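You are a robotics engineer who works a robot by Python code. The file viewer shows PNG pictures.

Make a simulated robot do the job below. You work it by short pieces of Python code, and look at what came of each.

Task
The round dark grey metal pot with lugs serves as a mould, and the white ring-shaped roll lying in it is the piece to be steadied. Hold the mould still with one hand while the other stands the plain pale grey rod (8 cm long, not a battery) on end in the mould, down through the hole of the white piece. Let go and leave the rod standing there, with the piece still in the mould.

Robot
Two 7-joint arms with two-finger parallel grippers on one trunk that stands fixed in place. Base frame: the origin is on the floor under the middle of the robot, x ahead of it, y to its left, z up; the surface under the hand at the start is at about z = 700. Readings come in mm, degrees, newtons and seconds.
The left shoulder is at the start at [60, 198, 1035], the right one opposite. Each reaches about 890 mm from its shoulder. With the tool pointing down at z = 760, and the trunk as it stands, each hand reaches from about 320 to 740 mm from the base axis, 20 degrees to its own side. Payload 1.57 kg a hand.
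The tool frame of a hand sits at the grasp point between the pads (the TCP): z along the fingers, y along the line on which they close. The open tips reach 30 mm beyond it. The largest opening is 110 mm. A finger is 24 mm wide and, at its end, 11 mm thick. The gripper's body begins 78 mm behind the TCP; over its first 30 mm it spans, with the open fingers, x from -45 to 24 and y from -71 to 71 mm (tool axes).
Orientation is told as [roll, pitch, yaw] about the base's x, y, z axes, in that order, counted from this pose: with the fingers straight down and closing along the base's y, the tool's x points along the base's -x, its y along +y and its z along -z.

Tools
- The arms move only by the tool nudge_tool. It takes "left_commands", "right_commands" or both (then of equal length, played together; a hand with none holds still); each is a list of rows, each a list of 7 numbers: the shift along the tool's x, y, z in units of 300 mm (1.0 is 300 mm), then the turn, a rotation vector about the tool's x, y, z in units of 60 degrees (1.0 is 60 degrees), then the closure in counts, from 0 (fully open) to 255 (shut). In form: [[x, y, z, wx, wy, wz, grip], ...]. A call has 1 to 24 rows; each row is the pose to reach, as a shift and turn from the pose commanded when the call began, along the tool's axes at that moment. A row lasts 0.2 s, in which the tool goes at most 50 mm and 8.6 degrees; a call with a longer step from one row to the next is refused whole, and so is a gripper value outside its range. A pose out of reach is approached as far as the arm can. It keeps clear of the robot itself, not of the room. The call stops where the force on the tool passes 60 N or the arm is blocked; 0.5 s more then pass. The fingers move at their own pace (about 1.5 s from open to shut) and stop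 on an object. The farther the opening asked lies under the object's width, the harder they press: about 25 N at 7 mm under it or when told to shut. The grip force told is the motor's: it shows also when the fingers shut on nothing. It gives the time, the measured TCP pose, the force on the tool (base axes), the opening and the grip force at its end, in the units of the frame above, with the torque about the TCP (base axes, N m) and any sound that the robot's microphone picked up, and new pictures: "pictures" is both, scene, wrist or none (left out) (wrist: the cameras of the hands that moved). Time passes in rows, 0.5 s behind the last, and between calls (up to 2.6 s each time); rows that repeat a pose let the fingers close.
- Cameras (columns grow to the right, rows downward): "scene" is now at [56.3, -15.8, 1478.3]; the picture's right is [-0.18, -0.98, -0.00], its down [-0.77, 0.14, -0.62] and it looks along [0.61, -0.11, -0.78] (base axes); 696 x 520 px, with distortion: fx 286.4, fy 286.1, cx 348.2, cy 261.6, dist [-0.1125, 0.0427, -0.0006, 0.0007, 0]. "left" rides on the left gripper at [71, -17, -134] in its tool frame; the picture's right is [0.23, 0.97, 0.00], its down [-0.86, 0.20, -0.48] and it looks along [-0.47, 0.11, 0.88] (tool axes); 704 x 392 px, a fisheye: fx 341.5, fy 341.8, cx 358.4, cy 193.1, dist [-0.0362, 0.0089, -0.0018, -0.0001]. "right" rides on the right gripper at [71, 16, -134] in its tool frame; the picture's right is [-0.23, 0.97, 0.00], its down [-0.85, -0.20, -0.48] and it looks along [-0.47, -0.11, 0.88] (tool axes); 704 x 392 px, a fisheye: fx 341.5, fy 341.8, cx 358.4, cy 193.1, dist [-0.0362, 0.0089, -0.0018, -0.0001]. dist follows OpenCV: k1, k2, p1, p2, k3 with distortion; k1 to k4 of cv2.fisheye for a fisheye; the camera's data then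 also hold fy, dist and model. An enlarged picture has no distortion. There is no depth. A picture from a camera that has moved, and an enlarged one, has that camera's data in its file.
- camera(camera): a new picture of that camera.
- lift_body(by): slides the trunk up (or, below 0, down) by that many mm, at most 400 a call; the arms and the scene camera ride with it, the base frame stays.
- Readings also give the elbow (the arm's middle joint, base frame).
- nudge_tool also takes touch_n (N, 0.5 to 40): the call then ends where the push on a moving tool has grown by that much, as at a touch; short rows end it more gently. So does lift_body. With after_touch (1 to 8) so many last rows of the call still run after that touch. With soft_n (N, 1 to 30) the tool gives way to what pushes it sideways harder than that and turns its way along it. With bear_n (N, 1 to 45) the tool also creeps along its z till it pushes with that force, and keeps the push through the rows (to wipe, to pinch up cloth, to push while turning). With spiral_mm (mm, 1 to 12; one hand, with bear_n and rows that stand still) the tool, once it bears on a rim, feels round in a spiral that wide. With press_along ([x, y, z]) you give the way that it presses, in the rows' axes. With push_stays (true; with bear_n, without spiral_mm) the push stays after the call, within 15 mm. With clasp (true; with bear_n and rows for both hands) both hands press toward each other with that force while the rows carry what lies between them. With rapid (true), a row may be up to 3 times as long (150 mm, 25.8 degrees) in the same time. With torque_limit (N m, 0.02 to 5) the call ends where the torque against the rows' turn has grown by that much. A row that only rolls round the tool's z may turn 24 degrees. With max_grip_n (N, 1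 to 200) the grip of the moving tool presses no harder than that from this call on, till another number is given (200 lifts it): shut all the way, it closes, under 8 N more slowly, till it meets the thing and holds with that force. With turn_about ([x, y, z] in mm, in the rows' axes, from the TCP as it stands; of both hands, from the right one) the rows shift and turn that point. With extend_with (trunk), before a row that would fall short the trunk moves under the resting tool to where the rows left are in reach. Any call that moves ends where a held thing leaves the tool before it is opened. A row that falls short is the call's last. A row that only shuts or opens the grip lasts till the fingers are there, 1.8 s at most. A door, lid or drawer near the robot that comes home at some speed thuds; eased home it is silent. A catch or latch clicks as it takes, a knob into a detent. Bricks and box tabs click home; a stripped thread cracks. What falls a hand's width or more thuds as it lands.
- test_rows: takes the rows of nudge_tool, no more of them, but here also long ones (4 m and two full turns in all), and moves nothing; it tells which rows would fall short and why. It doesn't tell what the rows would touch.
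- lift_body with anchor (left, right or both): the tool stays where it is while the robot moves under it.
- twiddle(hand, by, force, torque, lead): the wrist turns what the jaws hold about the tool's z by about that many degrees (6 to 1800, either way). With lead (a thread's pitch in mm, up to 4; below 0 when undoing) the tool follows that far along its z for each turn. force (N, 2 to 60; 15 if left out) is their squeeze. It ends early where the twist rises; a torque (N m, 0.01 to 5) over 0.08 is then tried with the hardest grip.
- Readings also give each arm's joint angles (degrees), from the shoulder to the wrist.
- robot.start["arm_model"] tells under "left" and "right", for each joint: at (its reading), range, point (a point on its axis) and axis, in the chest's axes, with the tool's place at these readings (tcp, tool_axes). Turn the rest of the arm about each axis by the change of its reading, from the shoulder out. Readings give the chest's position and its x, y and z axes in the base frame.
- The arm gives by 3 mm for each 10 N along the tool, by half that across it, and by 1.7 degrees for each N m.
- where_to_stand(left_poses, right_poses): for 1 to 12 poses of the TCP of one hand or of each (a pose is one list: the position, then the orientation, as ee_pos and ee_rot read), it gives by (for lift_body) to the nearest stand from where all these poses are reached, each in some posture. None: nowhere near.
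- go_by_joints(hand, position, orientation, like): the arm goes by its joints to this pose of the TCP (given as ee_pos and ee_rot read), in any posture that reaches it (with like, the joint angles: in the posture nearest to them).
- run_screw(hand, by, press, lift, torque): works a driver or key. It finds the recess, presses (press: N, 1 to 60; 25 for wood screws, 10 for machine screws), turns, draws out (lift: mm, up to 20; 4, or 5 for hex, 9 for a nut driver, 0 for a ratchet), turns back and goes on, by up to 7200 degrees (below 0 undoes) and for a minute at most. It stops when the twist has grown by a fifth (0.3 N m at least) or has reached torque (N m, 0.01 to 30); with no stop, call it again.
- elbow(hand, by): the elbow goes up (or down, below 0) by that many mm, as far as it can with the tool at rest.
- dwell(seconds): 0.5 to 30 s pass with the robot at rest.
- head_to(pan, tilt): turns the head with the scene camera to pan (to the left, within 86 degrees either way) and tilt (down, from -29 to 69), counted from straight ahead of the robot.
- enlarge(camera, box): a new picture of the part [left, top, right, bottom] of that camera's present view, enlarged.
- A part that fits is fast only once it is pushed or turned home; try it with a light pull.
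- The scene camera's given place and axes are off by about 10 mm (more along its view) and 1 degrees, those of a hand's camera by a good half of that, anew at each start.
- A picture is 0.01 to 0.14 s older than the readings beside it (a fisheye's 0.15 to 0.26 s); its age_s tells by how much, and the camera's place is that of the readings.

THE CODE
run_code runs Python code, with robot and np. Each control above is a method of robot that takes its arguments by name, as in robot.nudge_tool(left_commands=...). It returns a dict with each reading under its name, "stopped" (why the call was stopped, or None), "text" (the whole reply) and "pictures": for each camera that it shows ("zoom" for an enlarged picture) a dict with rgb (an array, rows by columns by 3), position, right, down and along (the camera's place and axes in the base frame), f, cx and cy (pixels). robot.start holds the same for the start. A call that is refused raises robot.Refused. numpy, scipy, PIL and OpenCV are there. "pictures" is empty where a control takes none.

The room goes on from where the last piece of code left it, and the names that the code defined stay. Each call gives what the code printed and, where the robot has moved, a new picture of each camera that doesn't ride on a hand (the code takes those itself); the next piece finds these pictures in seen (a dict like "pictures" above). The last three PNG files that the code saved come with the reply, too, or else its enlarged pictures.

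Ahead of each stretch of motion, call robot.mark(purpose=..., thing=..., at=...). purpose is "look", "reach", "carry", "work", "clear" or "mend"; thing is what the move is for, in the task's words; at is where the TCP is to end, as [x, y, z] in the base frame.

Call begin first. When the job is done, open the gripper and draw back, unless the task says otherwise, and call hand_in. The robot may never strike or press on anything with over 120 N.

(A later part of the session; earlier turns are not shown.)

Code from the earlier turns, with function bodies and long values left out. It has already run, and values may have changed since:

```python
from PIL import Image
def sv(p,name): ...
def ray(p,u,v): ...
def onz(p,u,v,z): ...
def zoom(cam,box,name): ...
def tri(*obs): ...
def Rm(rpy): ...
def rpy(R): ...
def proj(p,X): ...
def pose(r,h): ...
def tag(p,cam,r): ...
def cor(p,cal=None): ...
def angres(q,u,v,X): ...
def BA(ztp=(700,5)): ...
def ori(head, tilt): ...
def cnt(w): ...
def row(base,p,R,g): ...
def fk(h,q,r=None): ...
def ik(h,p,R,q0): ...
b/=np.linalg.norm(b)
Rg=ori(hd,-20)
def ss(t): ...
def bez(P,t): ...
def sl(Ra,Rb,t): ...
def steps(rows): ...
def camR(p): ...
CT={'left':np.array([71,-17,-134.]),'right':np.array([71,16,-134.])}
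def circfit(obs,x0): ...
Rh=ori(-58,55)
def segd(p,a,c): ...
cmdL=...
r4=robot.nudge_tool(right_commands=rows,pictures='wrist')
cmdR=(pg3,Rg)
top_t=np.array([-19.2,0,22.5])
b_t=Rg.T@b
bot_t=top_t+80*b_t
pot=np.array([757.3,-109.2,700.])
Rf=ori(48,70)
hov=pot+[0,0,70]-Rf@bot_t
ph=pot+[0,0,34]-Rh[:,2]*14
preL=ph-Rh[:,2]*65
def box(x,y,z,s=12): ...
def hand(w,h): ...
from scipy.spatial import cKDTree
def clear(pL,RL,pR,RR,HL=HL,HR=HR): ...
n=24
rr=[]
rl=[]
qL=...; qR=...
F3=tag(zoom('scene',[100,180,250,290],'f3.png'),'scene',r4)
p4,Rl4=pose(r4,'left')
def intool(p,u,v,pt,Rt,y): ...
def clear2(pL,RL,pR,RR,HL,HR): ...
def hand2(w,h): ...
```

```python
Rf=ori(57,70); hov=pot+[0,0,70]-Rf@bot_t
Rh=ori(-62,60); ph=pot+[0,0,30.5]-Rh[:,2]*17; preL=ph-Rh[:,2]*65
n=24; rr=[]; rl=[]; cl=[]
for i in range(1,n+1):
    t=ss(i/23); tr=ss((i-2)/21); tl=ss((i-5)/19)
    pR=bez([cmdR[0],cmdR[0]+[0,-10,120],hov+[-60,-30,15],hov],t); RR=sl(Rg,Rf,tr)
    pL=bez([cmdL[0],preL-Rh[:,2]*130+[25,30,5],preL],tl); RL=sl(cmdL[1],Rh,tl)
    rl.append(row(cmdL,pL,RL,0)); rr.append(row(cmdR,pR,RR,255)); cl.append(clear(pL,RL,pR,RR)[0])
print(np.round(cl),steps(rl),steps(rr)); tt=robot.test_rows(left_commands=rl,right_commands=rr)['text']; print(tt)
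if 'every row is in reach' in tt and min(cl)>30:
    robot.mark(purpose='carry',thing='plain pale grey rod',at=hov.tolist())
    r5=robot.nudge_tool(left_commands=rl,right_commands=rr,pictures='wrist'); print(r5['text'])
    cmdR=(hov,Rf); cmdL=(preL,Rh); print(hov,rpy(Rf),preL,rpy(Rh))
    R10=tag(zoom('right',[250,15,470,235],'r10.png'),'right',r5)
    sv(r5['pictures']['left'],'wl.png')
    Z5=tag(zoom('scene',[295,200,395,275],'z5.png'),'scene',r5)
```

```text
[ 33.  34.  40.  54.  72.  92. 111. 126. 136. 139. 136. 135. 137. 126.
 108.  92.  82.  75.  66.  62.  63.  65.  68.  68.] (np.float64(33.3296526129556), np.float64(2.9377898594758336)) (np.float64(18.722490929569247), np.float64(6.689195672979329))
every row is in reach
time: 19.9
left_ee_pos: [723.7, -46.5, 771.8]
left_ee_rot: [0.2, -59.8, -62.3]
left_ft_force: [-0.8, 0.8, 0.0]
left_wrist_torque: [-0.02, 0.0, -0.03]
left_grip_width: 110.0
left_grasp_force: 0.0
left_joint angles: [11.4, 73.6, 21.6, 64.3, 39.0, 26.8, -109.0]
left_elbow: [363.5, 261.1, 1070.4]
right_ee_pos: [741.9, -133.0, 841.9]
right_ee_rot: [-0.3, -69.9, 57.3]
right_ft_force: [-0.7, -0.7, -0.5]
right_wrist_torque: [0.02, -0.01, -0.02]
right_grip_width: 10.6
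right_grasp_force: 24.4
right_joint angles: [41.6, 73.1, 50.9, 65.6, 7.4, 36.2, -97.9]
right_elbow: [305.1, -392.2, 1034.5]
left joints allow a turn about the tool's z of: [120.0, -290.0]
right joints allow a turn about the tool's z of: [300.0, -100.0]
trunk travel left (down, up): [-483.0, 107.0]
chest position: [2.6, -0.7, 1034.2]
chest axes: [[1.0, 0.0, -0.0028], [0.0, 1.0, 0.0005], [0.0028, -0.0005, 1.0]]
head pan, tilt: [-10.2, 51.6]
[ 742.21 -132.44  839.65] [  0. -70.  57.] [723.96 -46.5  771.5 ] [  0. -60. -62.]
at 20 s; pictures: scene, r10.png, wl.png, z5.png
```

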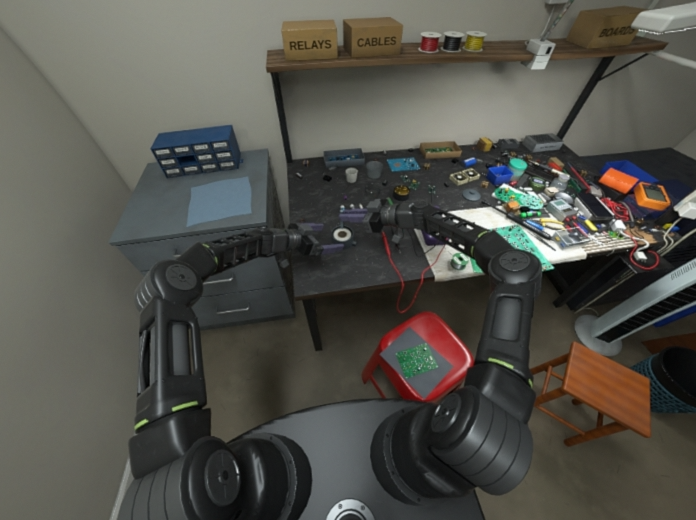

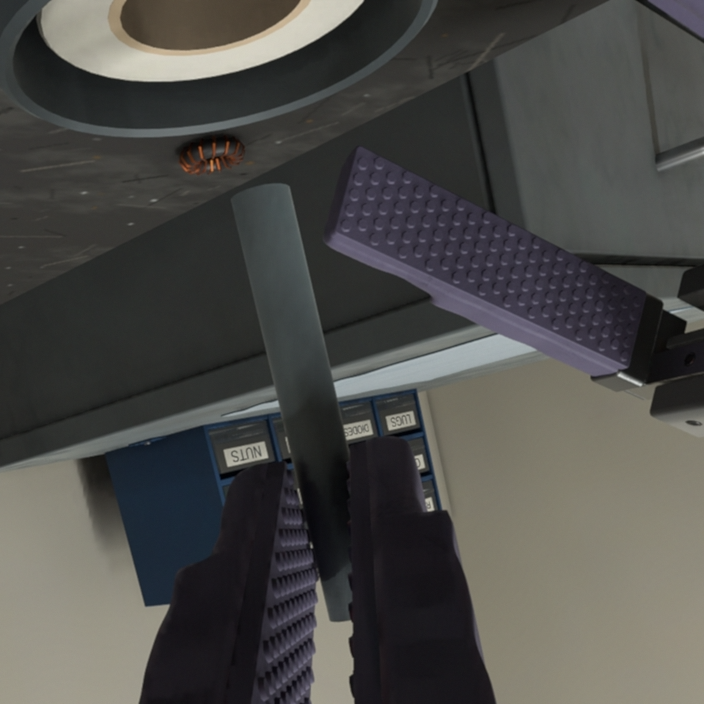

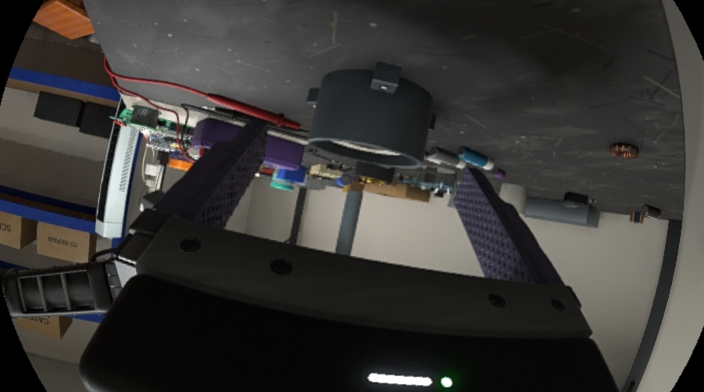

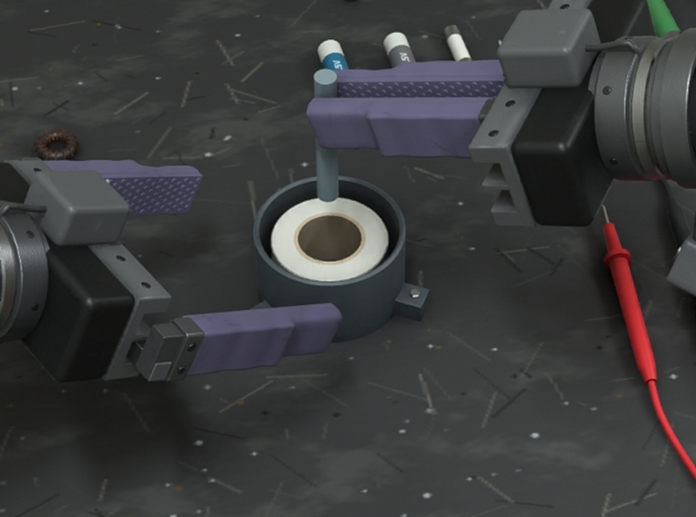

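```python
from PIL import ImageDraw
def circ(c,r,z,n=72):
    a=np.linspace(0,2*np.pi,n); return np.c_[c[0]+r*np.cos(a),c[1]+r*np.sin(a),np.full(n,z)]
def overlay(p,curves,name):
    im=Image.fromarray(np.asarray(p['rgb']).astype('uint8')); d=ImageDraw.Draw(im)
    for C in curves:
        for u,v in proj(cor(p),C): d.ellipse([u-1,v-1,u+1,v+1],fill=(255,0,0))
    im.save(name)
L5=tag(zoom('left',[265,50,475,260],'l5.png'),'left',r5)
pc=[757.5,-108.6]
p5,Rr5=pose(r5,'right'); p5c=R10['position']-Rr5@CT['right']; pl5,Rl5=pose(r5,'left'); pl5c=L5['position']-Rl5@CT['left']
print(p5c,p5,hov,'|',pl5c,pl5,preL)
rb=p5c+Rr5@bot_t; rt=p5c+Rr5@top_t; print(rb,rt)
cv=[circ(pc,39.8,746.1),circ(pc,39.8,701.1),circ(rb,5.5,rb[2],16),circ(rt,5.5,rt[2],16),circ((rb+rt)/2,5.5,rb[2]+40,16)]
overlay(L5,cv,'l5.png')
R11=tag(zoom('right',[230,0,410,120],'r11.png'),'right',r5); overlay(R11,cv+[circ(pc,16.7,739.2)],'r11.png')
Z6=tag(zoom('scene',[313,205,373,252],'z6.png'),'scene',r5); overlay(Z6,cv+[circ(pc,16.7,739.2)],'z6.png')
```

```text
[ 740.68 -132.66  841.75] [ 741.9 -133.   841.9] [ 742.21 -132.44  839.65] | [722.58 -46.1  771.69] [723.7 -46.5 771.8] [723.96 -46.5  771.5 ]
[ 755.8  -109.59  772.05] [ 755.75 -109.39  852.05]
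at 20 s; pictures: l5.png, r11.png, z6.png
```

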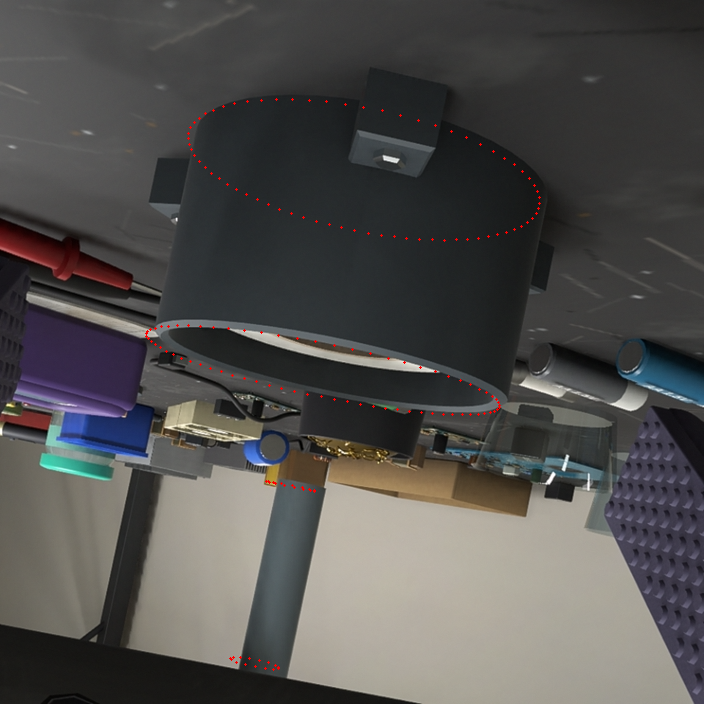

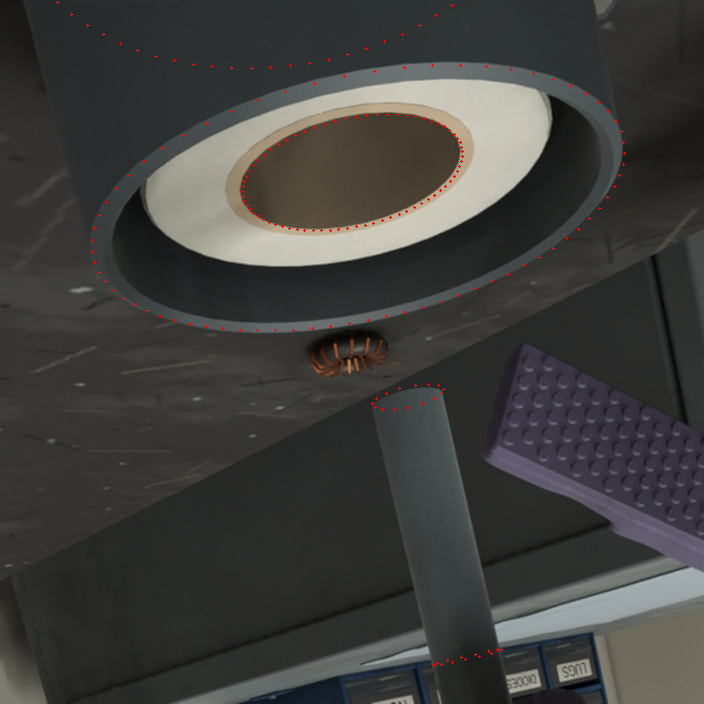

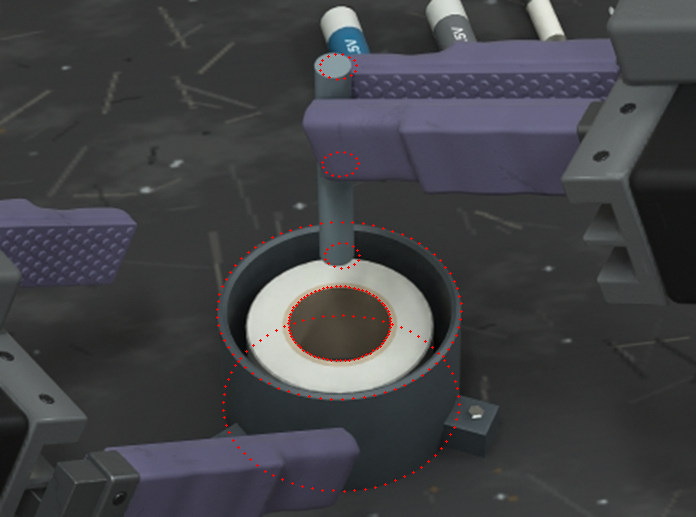

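```python
q=cor(L5); o,d1=ray(q,156,333); _,d2=ray(q,508,402); d=(d1+d2)/np.linalg.norm(d1+d2); half=np.arccos(d1@d2)/2
C=o+d*39.8/np.sin(half); print('rim centre by left cam',C,'in tool',Rl5.T@(C-pl5c))
print('fingertip check',proj(q,pl5c+Rl5@[12,55.8,30]),proj(q,pl5c+Rl5@[-12,55.8,30]),'seen (655,407),(605,510)')
A=tri((cor(Z6),121,283),(cor(R11),523,344)); B=tri((cor(Z6),137,224),(cor(R11),484,451)); print(A,B,pl5c+Rl5@[12,55.8,30],pl5c+Rl5@[-12,55.8,30])
print('offset by other cams',(np.r_[pc,0]-(A[0]+B[0])/2)@Rl5[:,1]+55.8, ((np.array(pc)-((A[0]+B[0])/2)[:2])@Rl5[:2,1])+55.8)
```

```text
rim centre by left cam [ 759.56 -108.53  743.9 ] in tool [-12.43   3.45  76.62]
fingertip check [650.43 405.11] [602.11 517.36] seen (655,407),(605,510)
(array([779.35, -39.51, 748.03]), [0.3, 0.3]) (array([788.42, -47.3 , 766.62]), [1.5, 1.5]) [781.24 -37.57 746.33] [786.86 -48.26 767.07]
offset by other cams 0.667718074637321 1.9974762122224234
at 20 s; pictures: none, as the robot has not moved
```

```python
ph2=ph+Rh[:,1]*2.6+[0,0,0.5]
n=8; rows=[row(cmdL,bez([preL,ph2],ss(i/n)),Rh,cnt(110-14*i/n)) for i in range(1,n+1)]
robot.mark(purpose='reach',thing='mould (round dark grey metal pot with lugs)',at=ph2.tolist())
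r6=robot.nudge_tool(left_commands=rows,pictures='wrist'); print(r6['text']); cmdL=(ph2,Rh)
L6=tag(zoom('left',[235,30,505,300],'l6.png'),'left',r6)
Z7=tag(zoom('scene',[308,210,378,262],'z7.png'),'scene',r6); overlay(Z7,[circ(pc,39.8,746.1)],'z7.png')
sv(robot.camera(camera='right')['pictures']['right'],'w.png')
```

```text
time: 22.2
left_ee_pos: [752.5, -95.4, 741.1]
left_ee_rot: [0.2, -59.8, -62.2]
left_ft_force: [0.8, -0.1, -0.2]
left_wrist_torque: [-0.02, -0.02, 0.0]
left_grip_width: 95.1
left_grasp_force: 0.0
left_joint angles: [2.9, 86.8, 17.6, 43.5, 36.9, 31.0, -101.7]
left_elbow: [369.0, 195.2, 1016.4]
right_ee_pos: [741.9, -133.4, 841.7]
right_ee_rot: [-0.2, -70.0, 57.2]
right_ft_force: [0.4, 0.2, 0.0]
right_wrist_torque: [0.06, 0.0, 0.0]
right_grip_width: 10.6
right_grasp_force: 24.6
right_joint angles: [41.6, 73.2, 50.9, 65.6, 7.4, 36.2, -97.9]
right_elbow: [303.7, -389.9, 1037.7]
left joints allow a turn about the tool's z of: [90.0, -280.0]
trunk travel left (down, up): [-483.0, 107.0]
chest position: [2.6, -1.0, 1034.2]
chest axes: [[1.0, 0.0, -0.0029], [0.0, 1.0, 0.0008], [0.0029, -0.0008, 1.0]]
head pan, tilt: [-10.2, 51.6]
at 22 s; pictures: scene, l6.png, z7.png, w.png
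```

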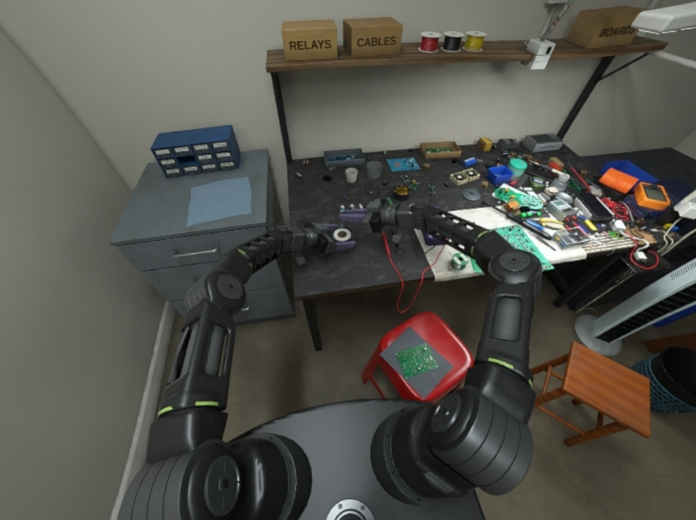

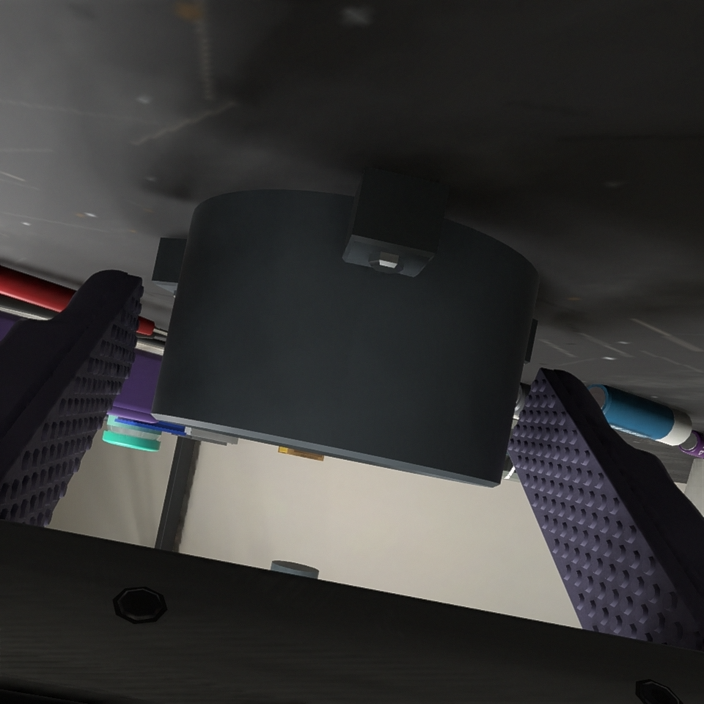

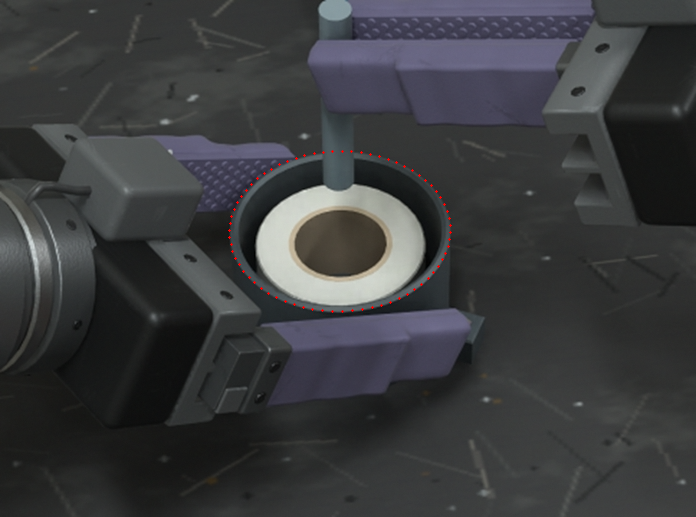

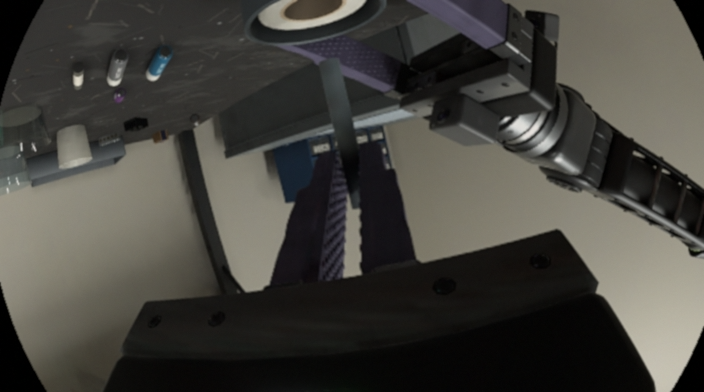

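```python
pl6,Rl6=pose(r6,'left'); pl6c=L6['position']-Rl6@CT['left']
q=cor(L6); o,d1=ray(q,152,414); _,d2=ray(q,501,485); d=(d1+d2)/np.linalg.norm(d1+d2); half=np.arccos(d1@d2)/2
C=o+d*39.8/np.sin(half); ct=Rl6.T@(C-pl6c); print(C,ct)
ph3=ph2+Rh[:,1]*float(np.clip(ct[1]-0.4,-1.5,1.5))
robot.mark(purpose='work',thing='hold the mould still',at=ph3.tolist())
r7=robot.nudge_tool(left_commands=[row(cmdL,ph3,Rh,255)]*3,max_grip_n=18,pictures='wrist'); print(r7['text']); cmdL=(ph3,Rh)
L7=tag(zoom('left',[235,30,505,300],'l7.png'),'left',r7)
Z8=tag(zoom('scene',[308,210,378,262],'z8.png'),'scene',r7); overlay(Z8,[circ(pc,39.8,746.1),circ(pc,16.7,739.2)],'z8.png')
R12=tag(zoom('right',[230,0,410,120],'r12.png'),'right',r7); overlay(R12,[circ(pc,39.8,746.1),circ(pc,16.7,739.2)],'r12.png')
```

```text
[ 761.27 -110.6   744.87] [-12.23   0.89  12.11]
time: 24.0
left_ee_pos: [753.3, -95.1, 740.4]
left_ee_rot: [-0.6, -59.9, -61.6]
left_ft_force: [-0.9, 0.7, 0.2]
left_mean force: [-1.06, 0.24, 0.69]
left_wrist_torque: [0.11, 0.02, 0.01]
left_grip_width: 78.5
left_grasp_force: 14.7
left_joint angles: [2.7, 87.3, 17.3, 42.2, 36.8, 32.0, -101.0]
left_elbow: [366.9, 194.1, 1016.2]
right_ee_pos: [741.9, -133.2, 841.7]
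right_ee_rot: [-0.2, -70.0, 57.2]
right_ft_force: [1.3, 1.0, -0.4]
right_mean force: [0.11, 0.09, -0.2]
right_wrist_torque: [-0.01, 0.02, -0.01]
right_grip_width: 10.6
right_grasp_force: 25.2
right_joint angles: [41.6, 73.2, 50.9, 65.5, 7.3, 36.2, -97.9]
right_elbow: [303.7, -389.9, 1037.7]
left joints allow a turn about the tool's z of: [90.0, -280.0]
trunk travel left (down, up): [-483.0, 107.0]
chest position: [2.5, -0.9, 1034.2]
chest axes: [[1.0, 0.0001, -0.0027], [-0.0001, 1.0, 0.0007], [0.0027, -0.0007, 1.0]]
head pan, tilt: [-10.2, 51.6]
at 24 s; pictures: scene, l7.png, z8.png, r12.png
```

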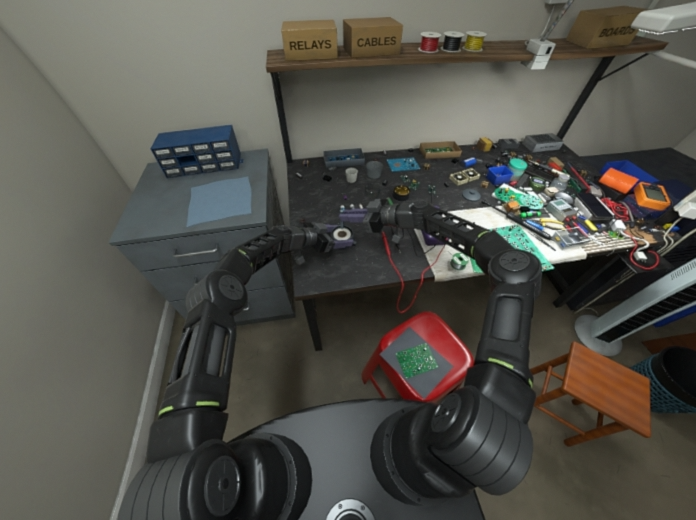

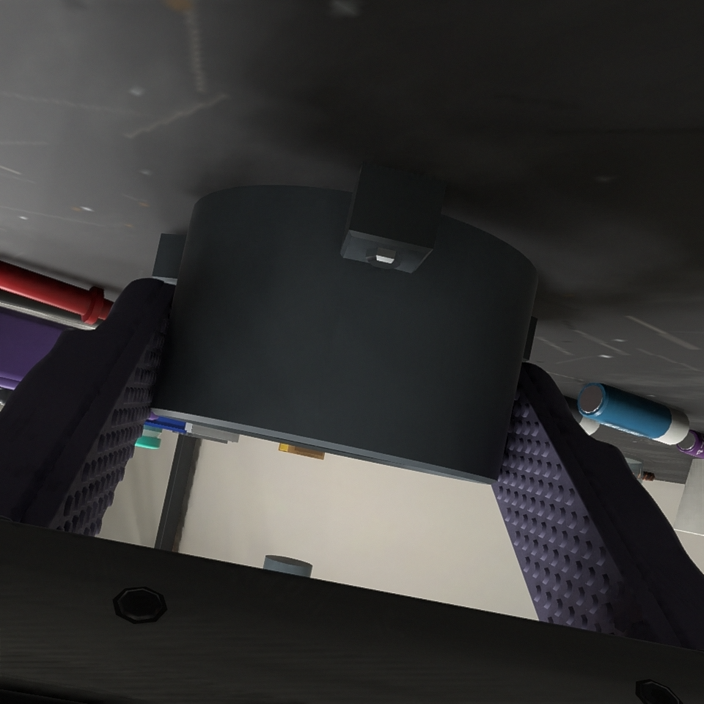

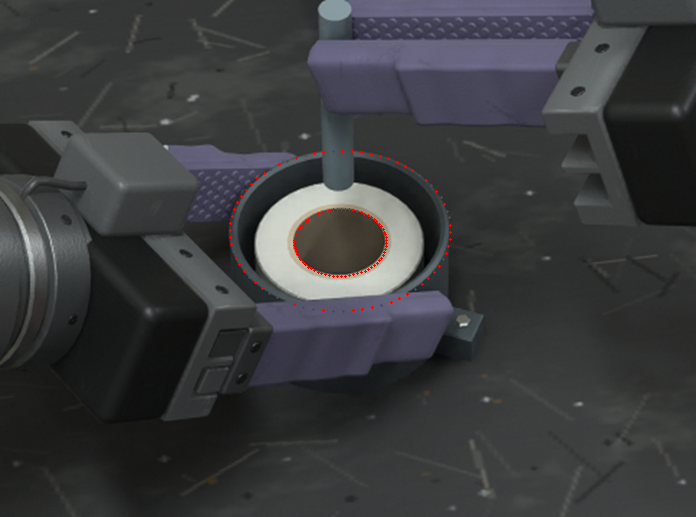

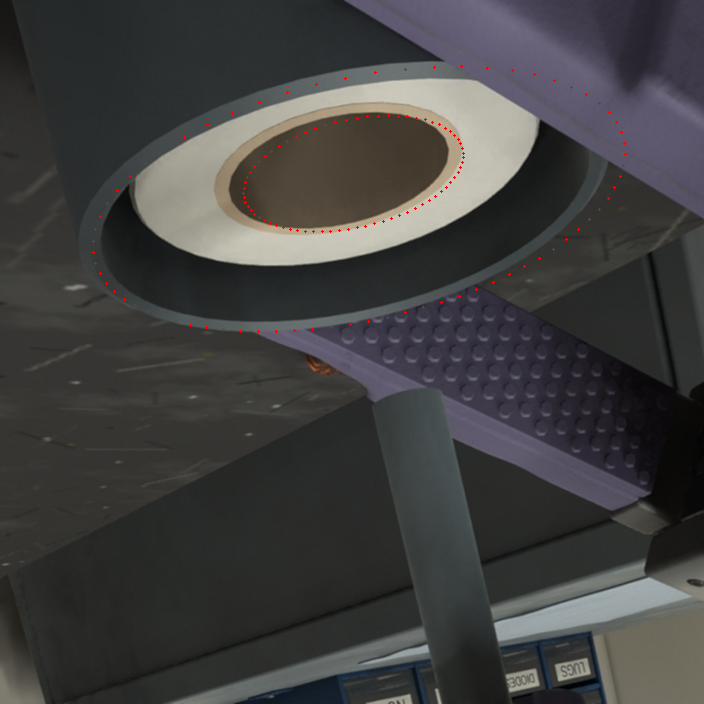

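```python
dzs=[4,12,24,36,48,55,59,61.2,62.5,63.4]+list(np.arange(64.1,72.2,0.62))
print(len(dzs))
sh=np.array([2.4,0.2,0])
rows=[row(cmdR,hov+sh*min(1,dz/20)-[0,0,dz],Rf,255) for dz in dzs[:24]]
robot.mark(purpose='carry',thing='plain pale grey rod, down through the hole of the white piece',at=(hov+sh-[0,0,68]).tolist())
r8=robot.nudge_tool(right_commands=rows,touch_n=2.0,pictures='wrist'); print(r8['text'])
R13=tag(zoom('right',[250,15,470,235],'r13.png'),'right',r8)
L8=tag(zoom('left',[235,30,505,300],'l8.png'),'left',r8)
Z9=tag(zoom('scene',[313,212,373,257],'z9.png'),'scene',r8)
p8,Rr8=pose(r8,'right'); p8c=R13['position']-Rr8@CT['right']; print(p8c,p8c+Rr8@bot_t,p8c+Rr8@top_t)
```

```text
24
time: 29.6
left_ee_pos: [753.2, -95.5, 740.4]
left_ee_rot: [-0.5, -60.0, -61.7]
left_ft_force: [0.0, 0.3, 0.7]
left_wrist_torque: [0.09, 0.04, -0.02]
left_grip_width: 78.5
left_grasp_force: 14.8
left_joint angles: [2.6, 87.3, 17.3, 42.2, 36.8, 32.0, -100.9]
left_elbow: [367.3, 197.0, 1014.1]
right_ee_pos: [744.9, -133.0, 773.5]
right_ee_rot: [-0.2, -70.0, 57.2]
right_ft_force: [-0.3, 0.1, 1.4]
right_wrist_torque: [0.02, -0.06, 0.01]
right_grip_width: 10.6
right_grasp_force: 24.9
right_joint angles: [40.6, 82.7, 50.3, 57.0, 6.1, 38.4, -103.6]
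right_elbow: [314.2, -375.8, 990.4]
right joints allow a turn about the tool's z of: [300.0, -90.0]
trunk travel left (down, up): [-482.0, 108.0]
chest position: [2.5, -0.9, 1034.2]
chest axes: [[1.0, 0.0, -0.0027], [0.0, 1.0, 0.0007], [0.0027, -0.0007, 1.0]]
head pan, tilt: [-10.2, 51.6]
stopped in row 20 (right hand): the force on the tool changed by as much as was asked; the commanded pose now lies on the row's line, as far along as the tool got
[ 744.58 -131.91  774.51] [ 759.74 -108.71  704.85] [ 759.66 -108.66  784.85]
at 30 s; pictures: scene, r13.png, l8.png, z9.png
```

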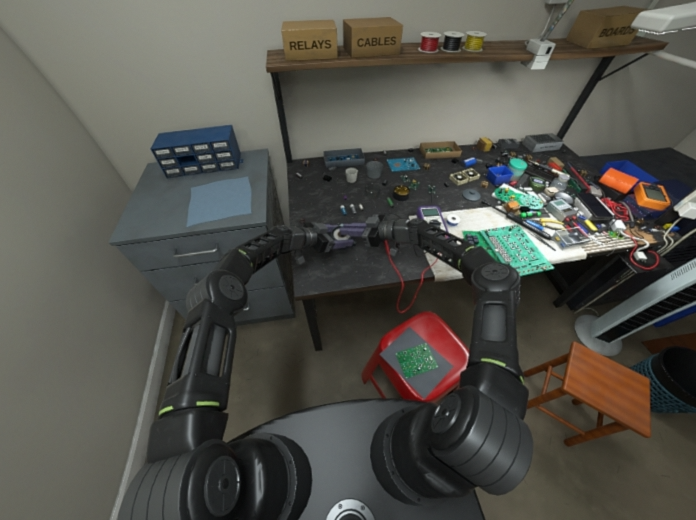

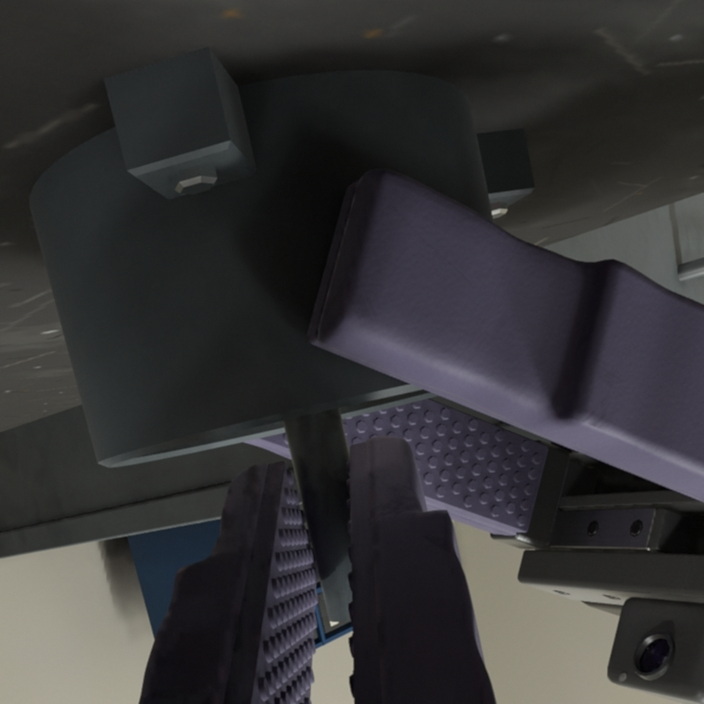

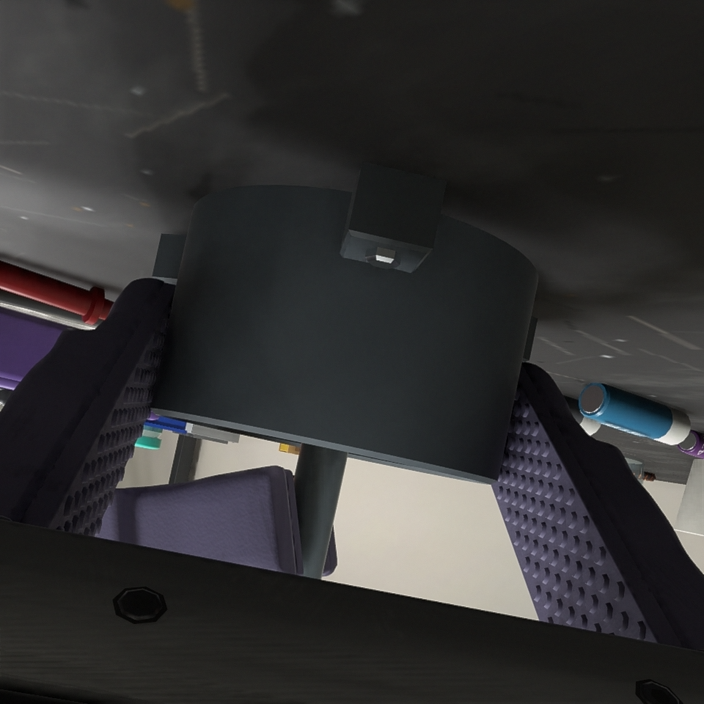

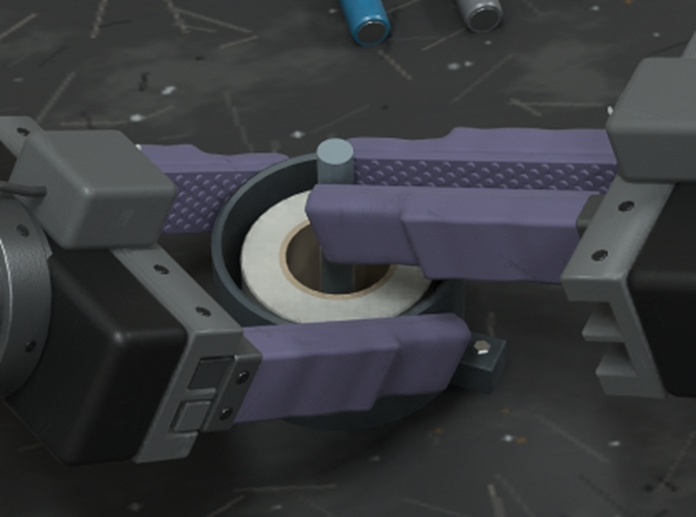

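```python
robot.mark(purpose='clear',thing='plain pale grey rod',at=p8.tolist())
r9=robot.nudge_tool(right_commands=[[0,0,0,0,0,0,cnt(w)] for w in (15,23)],pictures='wrist'); print(r9['text'])
R14=tag(zoom('right',[250,15,470,235],'r14.png'),'right',r9)
Z10=tag(zoom('scene',[313,212,373,257],'z10.png'),'scene',r9)
```

```text
time: 30.7
left_ee_pos: [753.2, -95.5, 740.4]
left_ee_rot: [-0.5, -60.0, -61.7]
left_ft_force: [-0.8, -0.6, 1.9]
left_mean force: [-0.33, 0.31, 1.09]
left_wrist_torque: [0.01, -0.09, -0.03]
left_grip_width: 78.5
left_grasp_force: 14.9
left_joint angles: [2.6, 87.3, 17.3, 42.2, 36.8, 32.0, -100.9]
left_elbow: [368.3, 195.9, 1013.9]
right_ee_pos: [745.1, -132.9, 773.1]
right_ee_rot: [0.3, -70.0, 56.7]
right_ft_force: [-0.7, 1.3, 0.5]
right_mean force: [0.09, -0.03, 0.32]
right_wrist_torque: [0.02, 0.01, -0.02]
right_grip_width: 22.5
right_grasp_force: 0.0
right_joint angles: [40.6, 82.8, 50.3, 56.8, 6.2, 38.6, -103.5]
right_elbow: [311.1, -371.2, 986.2]
right joints allow a turn about the tool's z of: [300.0, -90.0]
trunk travel left (down, up): [-482.0, 108.0]
chest position: [2.6, -1.0, 1034.2]
chest axes: [[1.0, 0.0, -0.0028], [0.0, 1.0, 0.0007], [0.0028, -0.0007, 1.0]]
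head pan, tilt: [-10.2, 51.6]
at 31 s; pictures: scene, r14.png, z10.png
```

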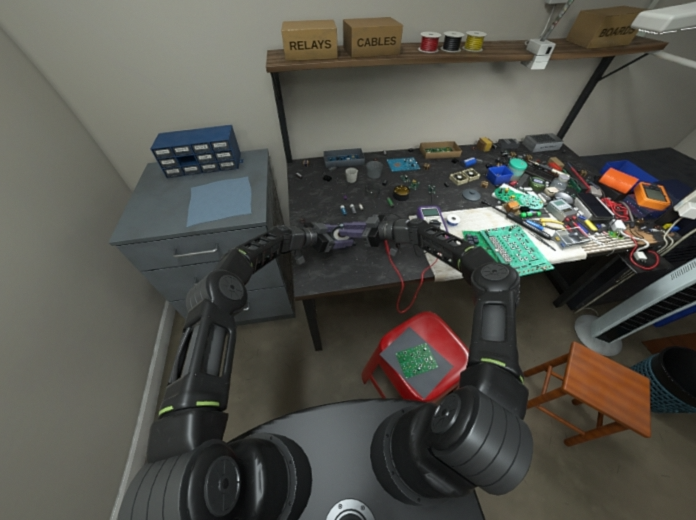

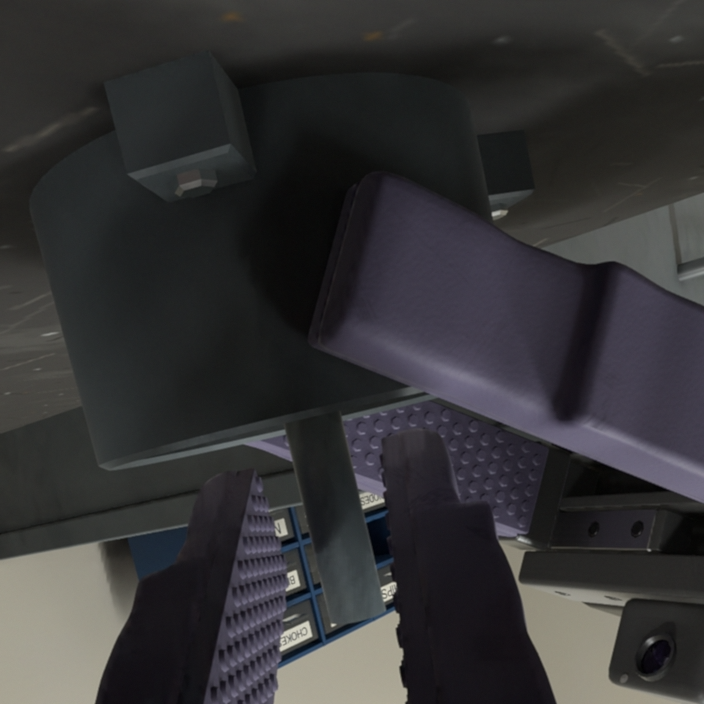

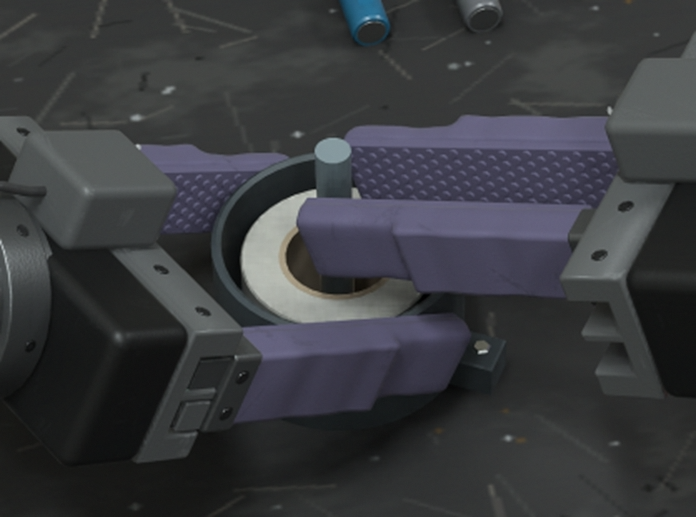

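```python
p9=np.array(r9['right_ee_pos']); base=(p9,Rf); endR=p9-Rf[:,2]*120+[0,0,70]
n=10; rows=[row(base,bez([p9,p9-Rf[:,2]*60+[0,0,20],endR],ss(i/n)),Rf,cnt(23 if i<5 else 23+87*(i-4)/6)) for i in range(1,n+1)]
robot.mark(purpose='clear',thing='plain pale grey rod',at=endR.tolist())
r10=robot.nudge_tool(right_commands=rows); print(r10['text'])
if r10['stopped'] is None:
    endL=ph3-Rh[:,2]*130+[0,0,50]
    rows=[row(cmdL,ph3,Rh,cnt(84)),row(cmdL,ph3,Rh,cnt(96))]+[row(cmdL,bez([ph3,ph3-Rh[:,2]*70+[0,0,5],endL],ss(i/n)),Rh,0) for i in range(1,n+1)]
    robot.mark(purpose='clear',thing='mould (round dark grey metal pot with lugs)',at=endL.tolist())
    r11=robot.nudge_tool(left_commands=rows,pictures='wrist'); print(r11['text'])
    Z11=tag(zoom('scene',[313,212,373,257],'z11.png'),'scene',r11)
    L9=tag(zoom('left',[310,20,470,180],'l9.png'),'left',r11)
    Z12=tag(zoom('scene',[280,140,480,300],'z12.png'),'scene',r11)
```

```text
time: 33.2
left_ee_pos: [753.2, -95.6, 740.4]
left_ee_rot: [-0.5, -60.0, -61.7]
left_ft_force: [-0.1, 0.1, 1.0]
left_wrist_torque: [-0.01, -0.02, 0.06]
left_grip_width: 78.5
left_grasp_force: 14.9
left_joint angles: [2.7, 87.3, 17.3, 42.1, 36.8, 32.0, -100.9]
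left_elbow: [369.3, 195.9, 1013.3]
right_ee_pos: [682.8, -228.2, 884.7]
right_ee_rot: [-0.9, -69.9, 57.8]
right_ft_force: [0.1, 0.3, -0.2]
right_wrist_torque: [-0.04, 0.03, -0.01]
right_grip_width: 109.8
right_grasp_force: 0.1
right_joint angles: [57.0, 62.0, 55.1, 77.7, 9.0, 42.0, -99.2]
right_elbow: [240.2, -448.2, 1078.5]
right joints allow a turn about the tool's z of: [300.0, -110.0]
trunk travel left (down, up): [-482.0, 108.0]
chest position: [2.4, -1.2, 1034.2]
chest axes: [[1.0, 0.0, -0.0026], [0.0, 1.0, 0.001], [0.0026, -0.001, 1.0]]
head pan, tilt: [-10.2, 51.6]
time: 36.8
left_ee_pos: [701.1, 4.3, 855.5]
left_ee_rot: [-0.7, -59.6, -61.3]
left_ft_force: [0.5, -0.5, 0.3]
left_wrist_torque: [0.03, -0.01, 0.01]
left_grip_width: 109.8
left_grasp_force: 0.0
left_joint angles: [16.1, 57.0, 22.9, 78.6, 37.7, 28.9, -104.5]
left_elbow: [328.5, 306.0, 1143.3]
right_ee_pos: [682.8, -227.8, 884.5]
right_ee_rot: [-0.9, -69.9, 57.8]
right_ft_force: [0.4, -0.8, -0.3]
right_wrist_torque: [-0.04, -0.02, -0.01]
right_grip_width: 109.8
right_grasp_force: 0.0
right_joint angles: [57.0, 62.1, 55.1, 77.6, 9.0, 42.1, -99.2]
right_elbow: [238.5, -446.6, 1076.9]
left joints allow a turn about the tool's z of: [130.0, -290.0]
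trunk travel left (down, up): [-482.0, 108.0]
chest position: [2.2, -0.9, 1034.2]
chest axes: [[1.0, 0.0, -0.0025], [0.0, 1.0, 0.0007], [0.0025, -0.0007, 1.0]]
head pan, tilt: [-10.2, 51.6]
at 37 s; pictures: scene, z11.png, l9.png, z12.png
```

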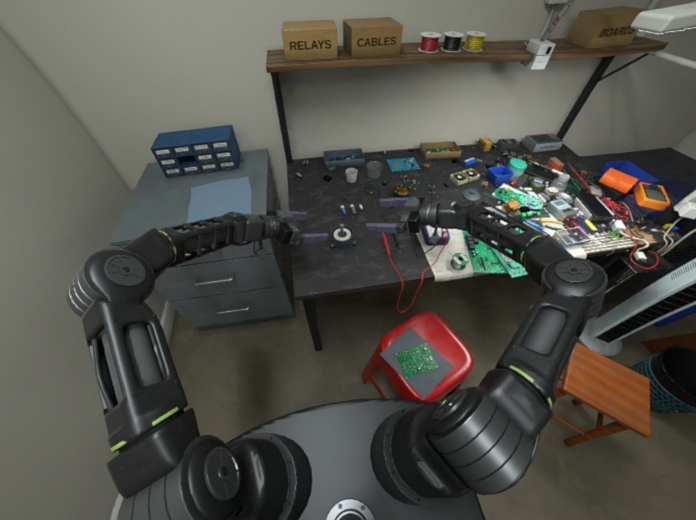

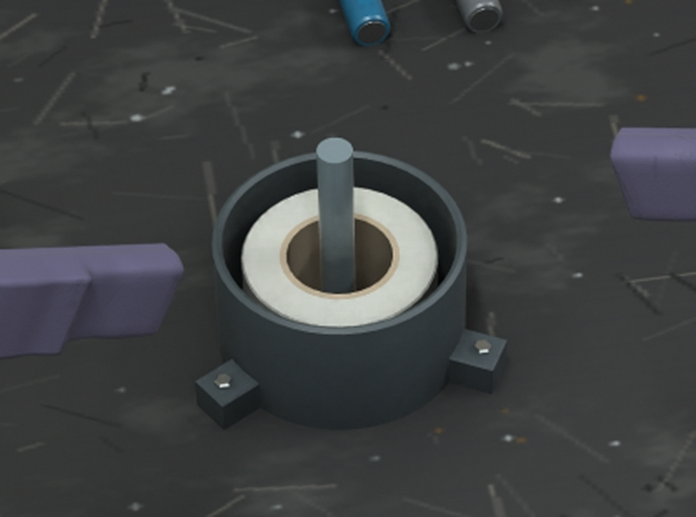

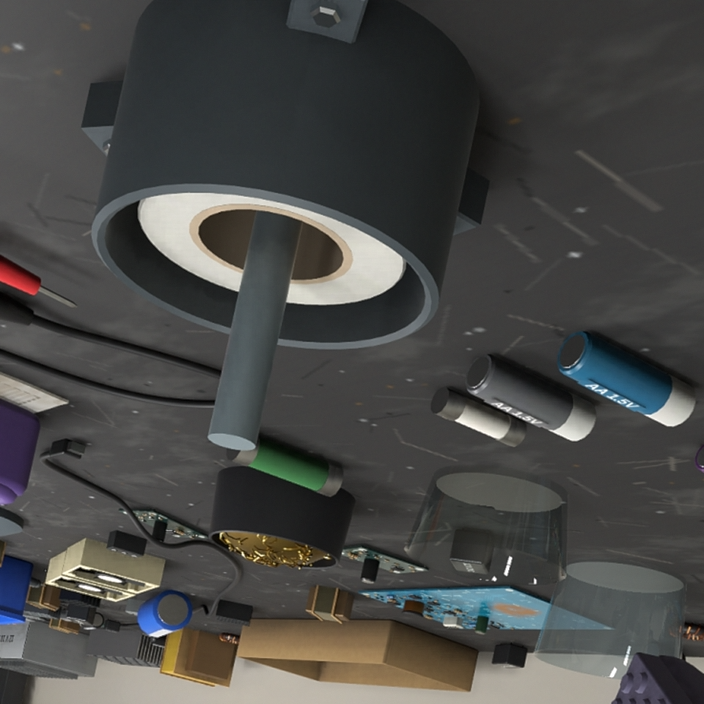

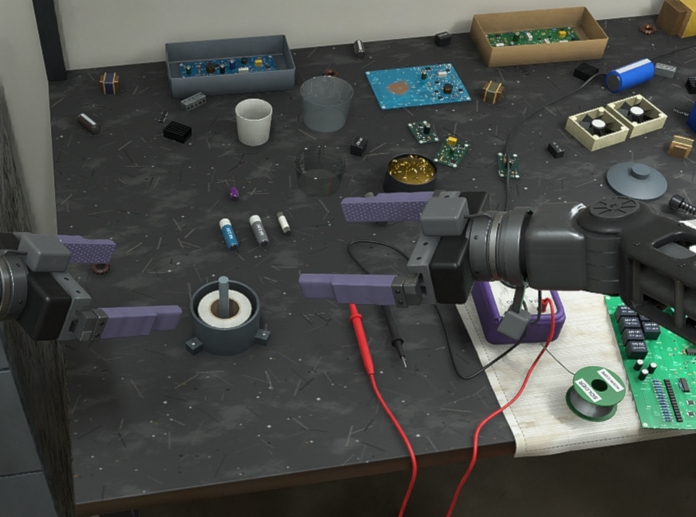

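Request:
hand_in()

```text
Handed in.
```

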